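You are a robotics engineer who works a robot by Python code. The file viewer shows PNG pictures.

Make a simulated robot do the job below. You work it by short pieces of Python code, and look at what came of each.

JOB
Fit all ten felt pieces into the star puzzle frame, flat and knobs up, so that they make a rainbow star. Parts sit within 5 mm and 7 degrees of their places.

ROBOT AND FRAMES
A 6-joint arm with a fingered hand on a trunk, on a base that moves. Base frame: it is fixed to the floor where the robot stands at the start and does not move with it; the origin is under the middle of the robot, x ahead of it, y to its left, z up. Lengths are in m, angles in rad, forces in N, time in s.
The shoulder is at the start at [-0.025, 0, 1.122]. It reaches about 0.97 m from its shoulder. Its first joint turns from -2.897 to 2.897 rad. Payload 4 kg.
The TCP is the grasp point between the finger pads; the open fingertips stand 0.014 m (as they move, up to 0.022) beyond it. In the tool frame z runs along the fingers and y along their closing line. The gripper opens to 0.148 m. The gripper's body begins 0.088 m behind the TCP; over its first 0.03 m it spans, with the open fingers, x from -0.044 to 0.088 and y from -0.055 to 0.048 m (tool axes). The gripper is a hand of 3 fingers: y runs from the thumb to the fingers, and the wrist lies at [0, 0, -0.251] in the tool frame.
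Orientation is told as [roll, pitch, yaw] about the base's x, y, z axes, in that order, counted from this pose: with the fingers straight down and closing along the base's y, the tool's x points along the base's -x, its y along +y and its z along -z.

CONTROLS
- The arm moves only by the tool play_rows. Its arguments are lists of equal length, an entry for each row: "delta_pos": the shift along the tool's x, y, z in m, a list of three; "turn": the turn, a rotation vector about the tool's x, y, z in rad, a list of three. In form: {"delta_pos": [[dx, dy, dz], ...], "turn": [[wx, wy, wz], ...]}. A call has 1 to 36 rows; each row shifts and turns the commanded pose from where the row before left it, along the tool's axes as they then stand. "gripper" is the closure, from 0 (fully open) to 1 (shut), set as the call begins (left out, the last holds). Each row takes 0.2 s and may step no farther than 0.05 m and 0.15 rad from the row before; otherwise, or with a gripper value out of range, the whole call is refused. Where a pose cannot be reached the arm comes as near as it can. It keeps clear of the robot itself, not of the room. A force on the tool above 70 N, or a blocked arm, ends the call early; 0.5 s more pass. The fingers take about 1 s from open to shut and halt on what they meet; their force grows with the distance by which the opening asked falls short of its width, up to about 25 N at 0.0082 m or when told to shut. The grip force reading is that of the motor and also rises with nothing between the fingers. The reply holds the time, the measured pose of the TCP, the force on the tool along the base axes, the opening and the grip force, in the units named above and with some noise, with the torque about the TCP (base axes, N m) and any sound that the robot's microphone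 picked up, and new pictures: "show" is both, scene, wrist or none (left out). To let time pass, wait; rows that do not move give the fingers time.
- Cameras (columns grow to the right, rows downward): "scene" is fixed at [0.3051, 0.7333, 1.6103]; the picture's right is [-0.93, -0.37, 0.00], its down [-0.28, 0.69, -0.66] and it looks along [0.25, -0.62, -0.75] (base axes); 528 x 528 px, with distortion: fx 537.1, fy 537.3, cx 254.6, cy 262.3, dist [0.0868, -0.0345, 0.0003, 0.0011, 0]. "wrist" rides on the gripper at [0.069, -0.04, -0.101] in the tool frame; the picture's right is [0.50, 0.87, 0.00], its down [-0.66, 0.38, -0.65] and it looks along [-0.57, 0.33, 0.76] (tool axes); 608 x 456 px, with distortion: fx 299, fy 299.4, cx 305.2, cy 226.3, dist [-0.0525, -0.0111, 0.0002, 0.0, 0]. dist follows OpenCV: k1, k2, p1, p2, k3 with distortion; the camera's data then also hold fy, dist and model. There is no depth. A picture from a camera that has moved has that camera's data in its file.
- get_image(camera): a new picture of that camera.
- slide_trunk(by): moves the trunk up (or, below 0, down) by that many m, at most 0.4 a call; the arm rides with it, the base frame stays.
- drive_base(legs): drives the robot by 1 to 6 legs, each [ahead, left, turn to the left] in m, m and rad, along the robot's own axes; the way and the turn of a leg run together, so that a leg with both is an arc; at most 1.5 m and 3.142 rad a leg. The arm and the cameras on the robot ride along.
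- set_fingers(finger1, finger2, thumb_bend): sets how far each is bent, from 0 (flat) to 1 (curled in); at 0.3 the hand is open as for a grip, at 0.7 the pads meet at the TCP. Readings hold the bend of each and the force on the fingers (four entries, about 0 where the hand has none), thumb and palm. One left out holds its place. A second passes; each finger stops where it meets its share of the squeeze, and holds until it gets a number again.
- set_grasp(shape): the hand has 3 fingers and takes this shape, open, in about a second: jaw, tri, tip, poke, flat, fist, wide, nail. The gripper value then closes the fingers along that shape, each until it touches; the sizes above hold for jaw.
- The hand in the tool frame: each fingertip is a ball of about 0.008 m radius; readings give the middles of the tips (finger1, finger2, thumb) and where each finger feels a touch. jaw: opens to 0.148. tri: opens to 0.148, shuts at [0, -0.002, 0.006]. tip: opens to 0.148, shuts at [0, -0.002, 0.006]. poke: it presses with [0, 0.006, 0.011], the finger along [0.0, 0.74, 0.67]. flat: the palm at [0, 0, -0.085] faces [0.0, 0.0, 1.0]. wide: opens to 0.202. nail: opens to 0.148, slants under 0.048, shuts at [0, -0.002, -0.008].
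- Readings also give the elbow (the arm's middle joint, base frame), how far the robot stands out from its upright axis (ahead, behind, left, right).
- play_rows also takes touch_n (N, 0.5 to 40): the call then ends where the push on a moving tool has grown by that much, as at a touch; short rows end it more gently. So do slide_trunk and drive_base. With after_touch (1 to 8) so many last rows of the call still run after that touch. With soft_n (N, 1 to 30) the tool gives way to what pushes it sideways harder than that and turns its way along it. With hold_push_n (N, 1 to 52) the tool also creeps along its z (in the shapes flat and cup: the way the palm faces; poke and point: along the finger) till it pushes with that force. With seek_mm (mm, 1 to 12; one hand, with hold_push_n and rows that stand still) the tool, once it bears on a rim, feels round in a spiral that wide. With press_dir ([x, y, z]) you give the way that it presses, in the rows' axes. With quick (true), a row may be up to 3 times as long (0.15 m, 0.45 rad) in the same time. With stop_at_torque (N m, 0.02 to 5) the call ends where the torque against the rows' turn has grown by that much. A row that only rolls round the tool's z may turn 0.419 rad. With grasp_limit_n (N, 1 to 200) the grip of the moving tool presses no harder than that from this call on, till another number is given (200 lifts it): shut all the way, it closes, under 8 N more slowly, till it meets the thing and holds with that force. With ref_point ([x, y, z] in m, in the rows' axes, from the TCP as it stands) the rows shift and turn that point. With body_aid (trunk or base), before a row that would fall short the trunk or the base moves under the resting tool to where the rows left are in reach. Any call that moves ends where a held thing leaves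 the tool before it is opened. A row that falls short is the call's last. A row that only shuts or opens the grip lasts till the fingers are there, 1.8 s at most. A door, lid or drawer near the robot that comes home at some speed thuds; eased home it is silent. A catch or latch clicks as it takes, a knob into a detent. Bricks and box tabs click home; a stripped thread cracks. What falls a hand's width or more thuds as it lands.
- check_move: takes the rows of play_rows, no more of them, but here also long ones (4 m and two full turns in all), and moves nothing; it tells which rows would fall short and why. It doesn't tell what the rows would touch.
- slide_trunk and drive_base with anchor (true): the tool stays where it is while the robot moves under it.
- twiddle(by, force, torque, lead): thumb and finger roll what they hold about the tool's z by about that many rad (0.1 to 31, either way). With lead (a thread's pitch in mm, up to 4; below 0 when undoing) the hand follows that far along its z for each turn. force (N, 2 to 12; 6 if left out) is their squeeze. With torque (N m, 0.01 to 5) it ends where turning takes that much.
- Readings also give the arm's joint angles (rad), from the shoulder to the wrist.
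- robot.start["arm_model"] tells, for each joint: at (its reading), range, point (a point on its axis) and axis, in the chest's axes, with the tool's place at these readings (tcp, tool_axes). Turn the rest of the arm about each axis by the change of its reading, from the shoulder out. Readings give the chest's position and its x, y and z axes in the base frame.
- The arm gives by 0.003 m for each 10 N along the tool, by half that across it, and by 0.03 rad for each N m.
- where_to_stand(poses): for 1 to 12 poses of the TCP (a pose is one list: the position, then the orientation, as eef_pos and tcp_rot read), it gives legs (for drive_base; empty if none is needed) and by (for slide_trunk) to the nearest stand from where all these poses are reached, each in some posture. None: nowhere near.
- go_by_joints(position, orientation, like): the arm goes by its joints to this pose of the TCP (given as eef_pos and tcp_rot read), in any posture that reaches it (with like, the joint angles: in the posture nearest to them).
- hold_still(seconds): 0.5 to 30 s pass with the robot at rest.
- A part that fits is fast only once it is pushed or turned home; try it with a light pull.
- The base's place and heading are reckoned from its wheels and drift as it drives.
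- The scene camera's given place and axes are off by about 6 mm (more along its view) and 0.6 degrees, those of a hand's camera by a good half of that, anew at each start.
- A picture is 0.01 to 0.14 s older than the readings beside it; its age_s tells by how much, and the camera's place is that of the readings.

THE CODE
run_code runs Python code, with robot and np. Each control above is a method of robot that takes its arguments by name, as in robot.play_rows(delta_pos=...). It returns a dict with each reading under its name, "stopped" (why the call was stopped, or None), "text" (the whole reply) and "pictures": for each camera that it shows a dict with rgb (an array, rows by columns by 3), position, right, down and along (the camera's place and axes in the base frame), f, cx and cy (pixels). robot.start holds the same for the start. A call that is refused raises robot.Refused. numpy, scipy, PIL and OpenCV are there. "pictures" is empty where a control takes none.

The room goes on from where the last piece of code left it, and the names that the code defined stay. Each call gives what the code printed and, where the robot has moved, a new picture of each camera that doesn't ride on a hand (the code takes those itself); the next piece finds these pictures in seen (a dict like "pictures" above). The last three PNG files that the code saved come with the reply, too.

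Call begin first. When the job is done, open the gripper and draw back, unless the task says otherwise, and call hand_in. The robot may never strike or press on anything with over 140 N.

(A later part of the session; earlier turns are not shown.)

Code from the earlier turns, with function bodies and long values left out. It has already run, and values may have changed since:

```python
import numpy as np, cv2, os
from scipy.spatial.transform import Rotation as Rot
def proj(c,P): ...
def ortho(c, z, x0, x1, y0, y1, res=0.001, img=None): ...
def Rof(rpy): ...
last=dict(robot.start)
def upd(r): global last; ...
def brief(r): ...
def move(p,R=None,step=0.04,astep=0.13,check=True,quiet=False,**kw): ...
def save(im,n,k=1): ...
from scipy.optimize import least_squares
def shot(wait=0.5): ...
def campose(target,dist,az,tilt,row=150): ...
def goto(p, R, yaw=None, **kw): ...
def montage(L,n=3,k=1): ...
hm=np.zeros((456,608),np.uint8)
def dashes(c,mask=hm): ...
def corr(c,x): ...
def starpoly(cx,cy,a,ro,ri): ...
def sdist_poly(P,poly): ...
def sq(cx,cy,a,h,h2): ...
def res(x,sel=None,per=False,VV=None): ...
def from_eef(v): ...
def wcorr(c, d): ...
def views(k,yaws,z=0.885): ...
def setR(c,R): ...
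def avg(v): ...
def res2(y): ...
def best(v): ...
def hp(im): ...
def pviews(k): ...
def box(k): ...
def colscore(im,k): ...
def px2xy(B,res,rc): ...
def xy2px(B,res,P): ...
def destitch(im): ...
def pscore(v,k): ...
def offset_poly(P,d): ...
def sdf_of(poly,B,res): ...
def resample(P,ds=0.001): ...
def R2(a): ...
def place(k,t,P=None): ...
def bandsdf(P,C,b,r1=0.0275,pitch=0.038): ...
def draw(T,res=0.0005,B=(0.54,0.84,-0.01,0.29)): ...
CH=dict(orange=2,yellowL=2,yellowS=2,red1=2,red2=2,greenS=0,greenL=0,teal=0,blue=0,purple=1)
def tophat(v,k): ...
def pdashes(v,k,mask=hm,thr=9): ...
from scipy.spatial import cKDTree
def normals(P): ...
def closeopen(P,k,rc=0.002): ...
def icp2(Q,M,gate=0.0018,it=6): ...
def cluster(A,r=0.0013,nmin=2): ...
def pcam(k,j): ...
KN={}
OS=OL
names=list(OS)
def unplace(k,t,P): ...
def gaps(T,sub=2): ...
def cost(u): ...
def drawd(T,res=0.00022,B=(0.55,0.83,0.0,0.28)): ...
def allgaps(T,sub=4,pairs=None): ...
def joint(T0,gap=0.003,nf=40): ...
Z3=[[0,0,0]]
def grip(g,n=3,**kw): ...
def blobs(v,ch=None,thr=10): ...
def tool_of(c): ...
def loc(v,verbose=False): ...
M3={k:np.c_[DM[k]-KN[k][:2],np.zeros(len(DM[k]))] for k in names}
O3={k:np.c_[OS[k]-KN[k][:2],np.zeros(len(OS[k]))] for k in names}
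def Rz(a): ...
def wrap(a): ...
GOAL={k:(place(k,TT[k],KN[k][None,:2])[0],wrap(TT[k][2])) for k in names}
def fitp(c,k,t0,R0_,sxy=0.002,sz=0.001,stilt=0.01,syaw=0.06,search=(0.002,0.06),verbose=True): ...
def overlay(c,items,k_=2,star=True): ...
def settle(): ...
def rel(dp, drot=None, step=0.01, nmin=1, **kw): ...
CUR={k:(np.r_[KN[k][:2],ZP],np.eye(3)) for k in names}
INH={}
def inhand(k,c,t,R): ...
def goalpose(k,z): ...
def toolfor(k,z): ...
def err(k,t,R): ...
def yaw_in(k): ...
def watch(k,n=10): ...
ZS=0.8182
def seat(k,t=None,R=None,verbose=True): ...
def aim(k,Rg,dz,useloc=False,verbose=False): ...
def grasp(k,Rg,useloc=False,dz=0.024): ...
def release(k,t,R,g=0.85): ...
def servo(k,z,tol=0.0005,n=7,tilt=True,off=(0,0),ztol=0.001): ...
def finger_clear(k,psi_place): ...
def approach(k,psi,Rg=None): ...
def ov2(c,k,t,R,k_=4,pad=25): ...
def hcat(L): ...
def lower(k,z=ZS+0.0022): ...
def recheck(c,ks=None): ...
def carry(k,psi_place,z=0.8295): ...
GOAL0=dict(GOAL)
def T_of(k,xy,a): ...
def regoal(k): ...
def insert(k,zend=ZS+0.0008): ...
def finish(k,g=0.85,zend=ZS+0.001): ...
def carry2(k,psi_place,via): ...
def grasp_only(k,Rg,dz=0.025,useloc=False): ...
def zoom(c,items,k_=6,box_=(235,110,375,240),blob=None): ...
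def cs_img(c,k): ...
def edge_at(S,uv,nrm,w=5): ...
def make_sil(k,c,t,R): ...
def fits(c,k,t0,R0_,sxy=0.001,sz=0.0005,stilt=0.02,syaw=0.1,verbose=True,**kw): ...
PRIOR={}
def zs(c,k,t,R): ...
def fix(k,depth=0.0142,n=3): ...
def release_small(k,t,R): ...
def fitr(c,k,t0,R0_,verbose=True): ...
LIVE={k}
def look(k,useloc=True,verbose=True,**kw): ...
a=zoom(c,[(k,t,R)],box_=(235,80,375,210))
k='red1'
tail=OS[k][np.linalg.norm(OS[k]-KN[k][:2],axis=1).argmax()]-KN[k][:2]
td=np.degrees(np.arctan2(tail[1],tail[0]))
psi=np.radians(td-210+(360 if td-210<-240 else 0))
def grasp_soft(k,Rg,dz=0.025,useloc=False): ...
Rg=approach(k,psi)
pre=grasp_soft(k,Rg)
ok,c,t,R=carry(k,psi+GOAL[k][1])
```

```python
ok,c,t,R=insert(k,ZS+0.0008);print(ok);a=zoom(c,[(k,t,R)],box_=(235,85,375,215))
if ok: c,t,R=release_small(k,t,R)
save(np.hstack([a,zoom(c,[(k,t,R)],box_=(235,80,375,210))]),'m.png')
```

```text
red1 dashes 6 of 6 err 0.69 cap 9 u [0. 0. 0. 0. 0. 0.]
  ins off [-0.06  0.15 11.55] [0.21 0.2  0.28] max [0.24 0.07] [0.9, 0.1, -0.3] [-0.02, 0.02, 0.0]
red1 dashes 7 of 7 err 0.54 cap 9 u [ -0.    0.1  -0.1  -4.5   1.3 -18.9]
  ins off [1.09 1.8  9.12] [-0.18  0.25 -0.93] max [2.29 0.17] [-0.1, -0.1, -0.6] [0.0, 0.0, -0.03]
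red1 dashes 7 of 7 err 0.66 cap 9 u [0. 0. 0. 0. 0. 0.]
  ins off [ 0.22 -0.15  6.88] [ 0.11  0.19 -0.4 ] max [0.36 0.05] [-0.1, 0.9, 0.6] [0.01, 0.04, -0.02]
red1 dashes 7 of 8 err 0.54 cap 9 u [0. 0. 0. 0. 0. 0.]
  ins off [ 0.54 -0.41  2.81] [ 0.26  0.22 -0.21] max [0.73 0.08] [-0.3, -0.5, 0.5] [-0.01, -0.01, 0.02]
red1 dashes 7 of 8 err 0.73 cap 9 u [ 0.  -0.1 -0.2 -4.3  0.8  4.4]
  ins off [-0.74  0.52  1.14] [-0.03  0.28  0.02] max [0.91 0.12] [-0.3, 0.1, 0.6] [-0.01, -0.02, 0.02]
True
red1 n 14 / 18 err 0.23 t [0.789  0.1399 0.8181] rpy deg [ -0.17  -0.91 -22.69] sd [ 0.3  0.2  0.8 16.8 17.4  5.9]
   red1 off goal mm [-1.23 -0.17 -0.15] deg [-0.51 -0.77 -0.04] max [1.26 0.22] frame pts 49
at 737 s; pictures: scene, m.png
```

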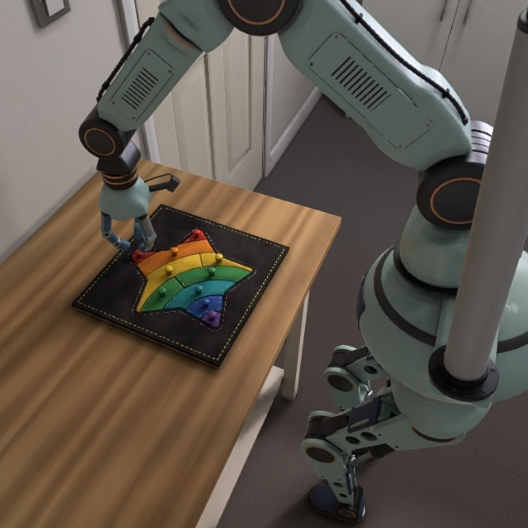

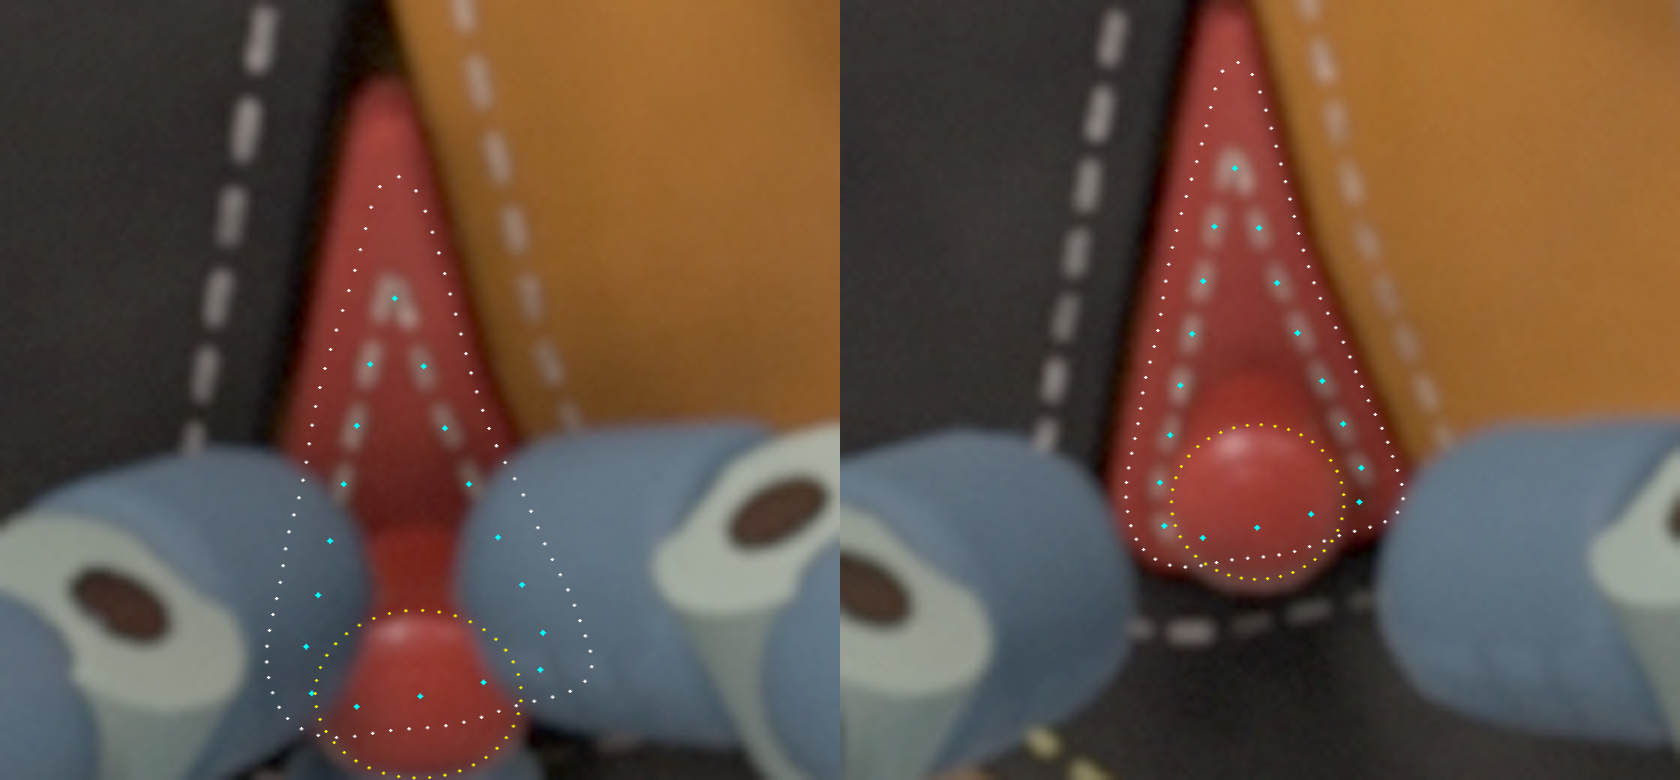

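```python
rel([0,0,0.045],step=0.02);upd(robot.play_rows(delta_pos=Z3*5,turn=Z3*5,gripper=0.0,grasp_limit_n=200));settle()
def survey(lst):
    out=[]
    for (x,y,z,yaw) in lst:
        r=goto([x,y,z],Rof([0,0,yaw]),yaw=yaw,quiet=True)
        if r is not None and not r['stopped']:
            c,n_,e_=loc(shot());out.append(c);print(n_,round(e_,2),end=' | ')
    return out
FV=survey([(0.75,0.13,0.89,0.6),(0.75,0.10,0.89,-0.9),(0.75,0.10,0.89,-2.4),(0.74,0.13,0.89,-3.9),(0.64,0.15,0.89,-3.9),(0.64,0.14,0.89,-2.4),(0.65,0.17,0.89,-0.9),(0.64,0.17,0.89,0.6)])
def multifit(k,views):
    t0=np.r_[CUR[k][0][:2],ZS];R0_=Rz(np.arctan2(CUR[k][1][1,0],CUR[k][1][0,0]));m=M3[k]
    U=[]
    for c in views:
        uv=blobs(c,CH[k],7);U.append(uv[hm[uv[:,1].round().astype(int),uv[:,0].round().astype(int)]==0])
    P=lambda u:m@(Rot.from_rotvec(u[3:]*0.001).as_matrix()@R0_).T+t0+u[:3]*0.001
    u=np.full(6,0.1)
    for gate in (3,2.2,1.5,1.2):
        obs=[]
        for c,uv in zip(views,U):
            W=P(u);d=W-c['position'];el=-d[:,2]/np.linalg.norm(d,axis=1)
            e,i=cKDTree(uv).query(proj(c,W));ok=(e<gate)&(el>0.6);obs.append((c,ok,uv[i[ok]]))
        o=least_squares(lambda u:np.concatenate([(proj(c,P(u)[ok])-q).ravel()/0.35 for c,ok,q in obs if ok.any()]),u+0.01,loss='soft_l1');u=o.x
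    t=t0+u[:3]*0.001;R=Rot.from_rotvec(u[3:]*0.001).as_matrix()@R0_
    CUR[k]=(t,R);zz=(O3[k]@R.T+t)[:,2]
    print('%-8s'%k,'n',[int(ok.sum()) for _,ok,_ in obs],'res %.2f'%(np.median(abs(o.fun))*0.35),'off mm',((t[:2]-GOAL0[k][0])*1000).round(1),'yaw %.1f'%np.degrees(wrap(np.arctan2(R[1,0],R[0,0])-GOAL0[k][1])),'tilt %.1f'%np.degrees(np.arccos(R[2,2])),'top z %.4f..%.4f'%(zz.min(),zz.max()))
print()
for j in names: multifit(j,FV)
save(montage([c['rgb'] for c in FV[:6]],3),'m.png')
```

```text
103 0.25 | 99 0.27 | 95 0.28 | 128 0.32 | 99 0.29 | 102 0.24 | 127 0.25 | 99 0.24 | 
orange   n [47, 66, 55, 59, 12, 53, 35, 33] res 0.21 off mm [-0.3  0.9] yaw -0.0 tilt 0.1 top z 0.8183..0.8187
greenS   n [26, 0, 11, 26, 38, 13, 33, 27] res 0.21 off mm [-0.7  0.3] yaw -0.1 tilt 0.1 top z 0.8183..0.8185
red1     n [14, 11, 15, 15, 0, 10, 6, 0] res 0.18 off mm [-1.3 -0.2] yaw -0.3 tilt 0.5 top z 0.8183..0.8185
teal     n [33, 0, 11, 28, 54, 41, 56, 51] res 0.23 off mm [-0.3 -0.4] yaw 0.6 tilt 0.1 top z 0.8183..0.8184
purple   n [0, 0, 0, 0, 6, 6, 5, 11] res 0.19 off mm [-0.1  0. ] yaw 0.7 tilt 1.2 top z 0.8181..0.8188
red2     n [0, 16, 8, 11, 0, 13, 7, 4] res 0.20 off mm [-1.7  0.5] yaw -0.3 tilt 1.1 top z 0.8181..0.8186
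yellowL  n [45, 46, 30, 46, 17, 32, 29, 51] res 0.26 off mm [0.1 0.4] yaw -0.1 tilt 0.2 top z 0.8182..0.8186
greenL   n [31, 1, 27, 32, 52, 56, 57, 38] res 0.15 off mm [-0.2 -0.4] yaw 0.3 tilt 0.1 top z 0.8184..0.8185
yellowS  n [6, 1, 17, 14, 35, 24, 23, 13] res 0.26 off mm [-0.2  0.2] yaw -0.3 tilt 0.5 top z 0.8184..0.8190
blue     n [5, 1, 13, 9, 29, 23, 29, 25] res 0.23 off mm [0.3 0.5] yaw 1.3 tilt 0.3 top z 0.8183..0.8186
at 763 s; pictures: scene, m.png
```

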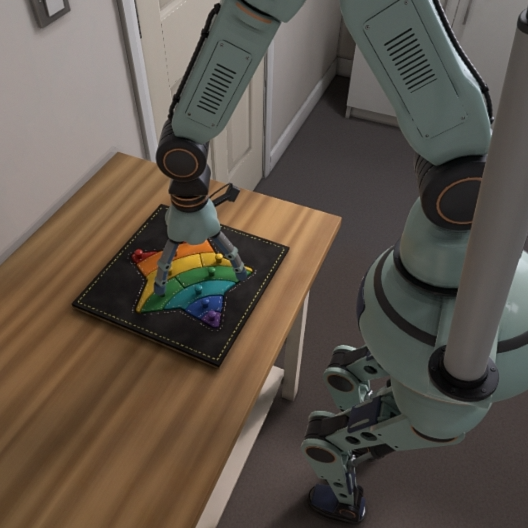

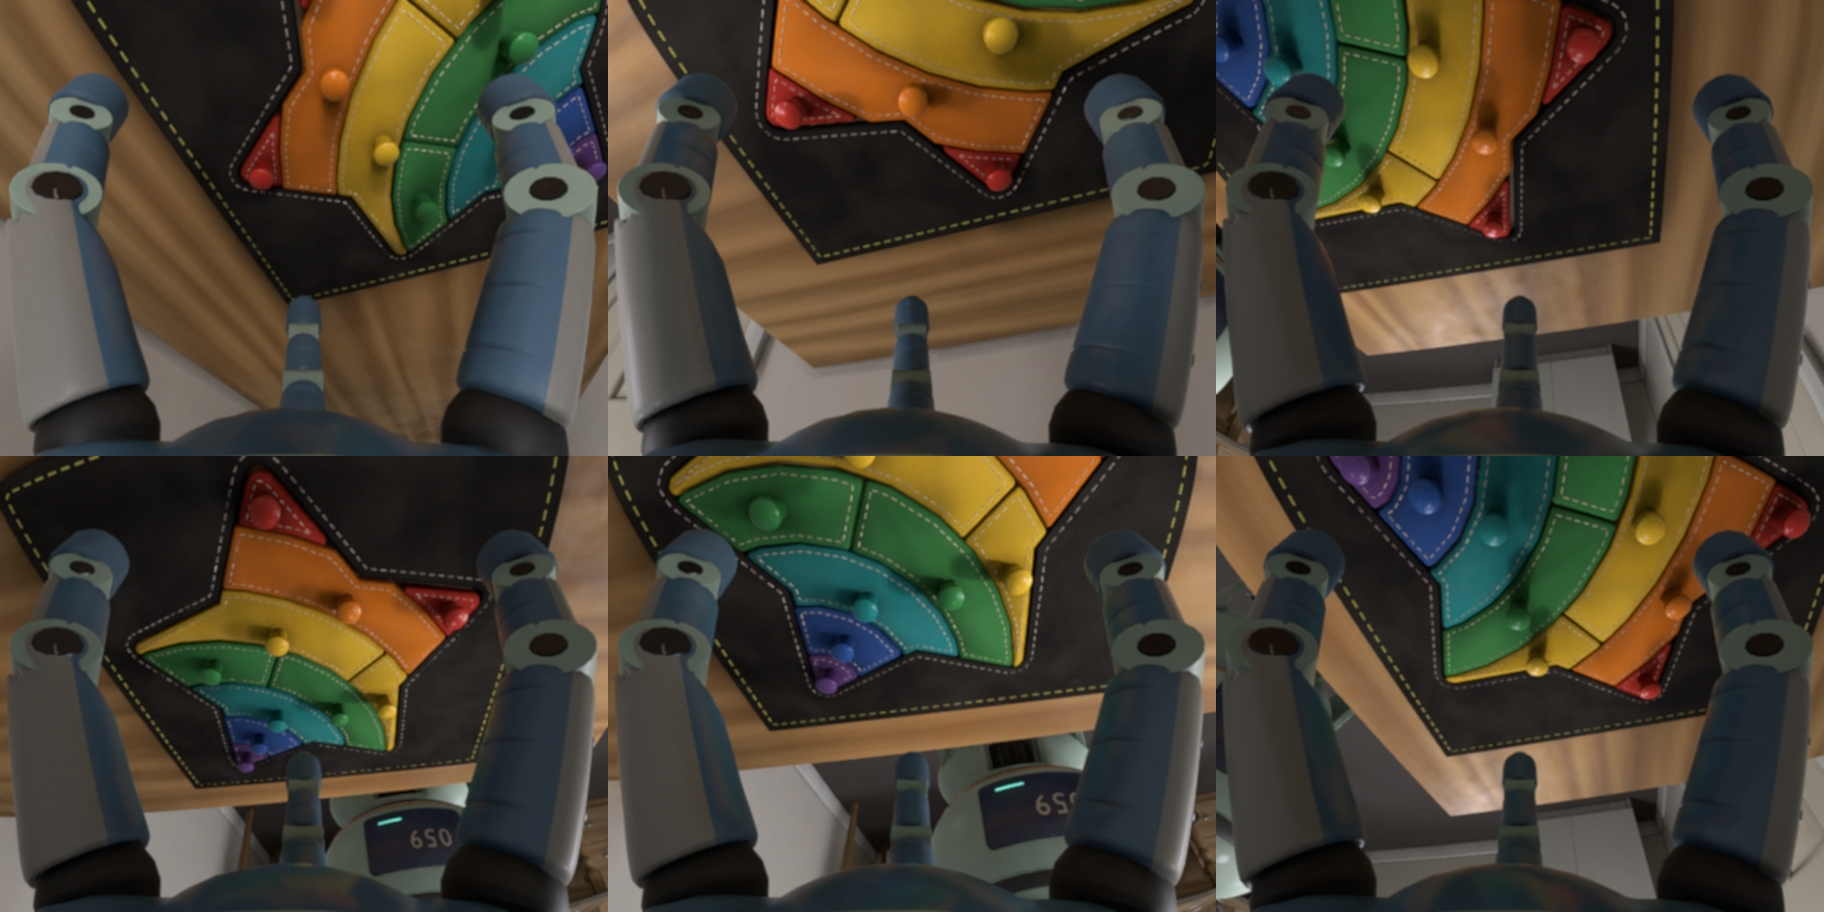

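```python
settle();move([0.68,0.14,0.97],Rof([0,0,-1.2]),quiet=True)
pp,RR=campose([0.69,0.14,0.815],0.32,-150,18);goto(pp,RR,quiet=True)
c,n_,e_=loc(shot());B=(0.51,0.86,-0.03,0.32)
save((255*(ortho(c,ZS,*B,res=0.00035)/255.)**0.8).astype(np.uint8),'m.png')
goto([0.62,-0.08,1.06],Rof([0,0,-2.0]),yaw=-2.0,quiet=True);settle()
move([0.52,-0.30,1.06],Rof([0,0,-2.0]));r=upd(robot.hold_still(seconds=2));brief(r)
```

```text
t 776.1 pos [0.5174, -0.3057, 1.0592] rot [0.0, 0.004, -2.002] F [0.0, 0.1, -0.4] w 0.1474 gf 0.0 stopped None
t 778.1 pos [0.5176, -0.3058, 1.0592] rot [0.0, 0.002, -2.002] F [0.2, 0.1, -0.7] w 0.1474 gf 0.1 stopped None
at 778 s; pictures: scene, m.png
```

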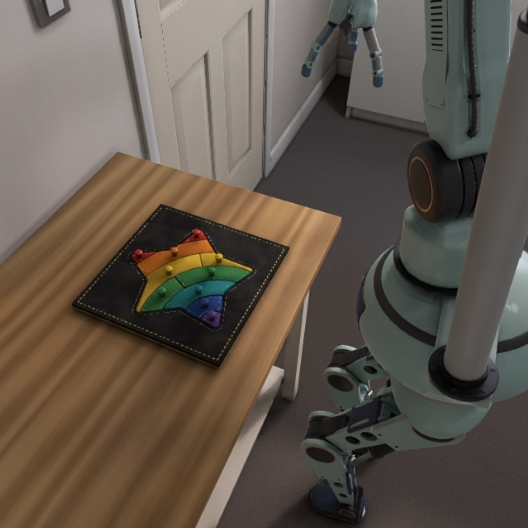

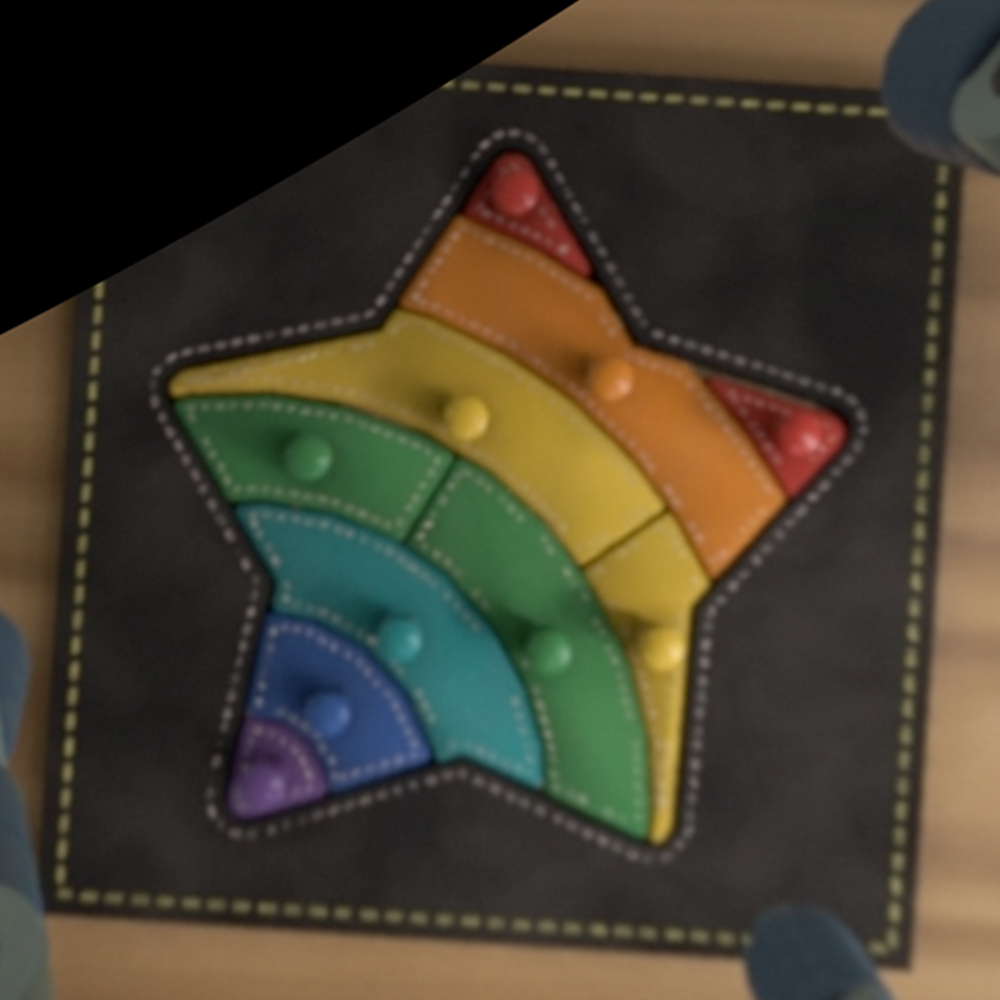

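Request:
hand_in()

```text
Handed in.
```

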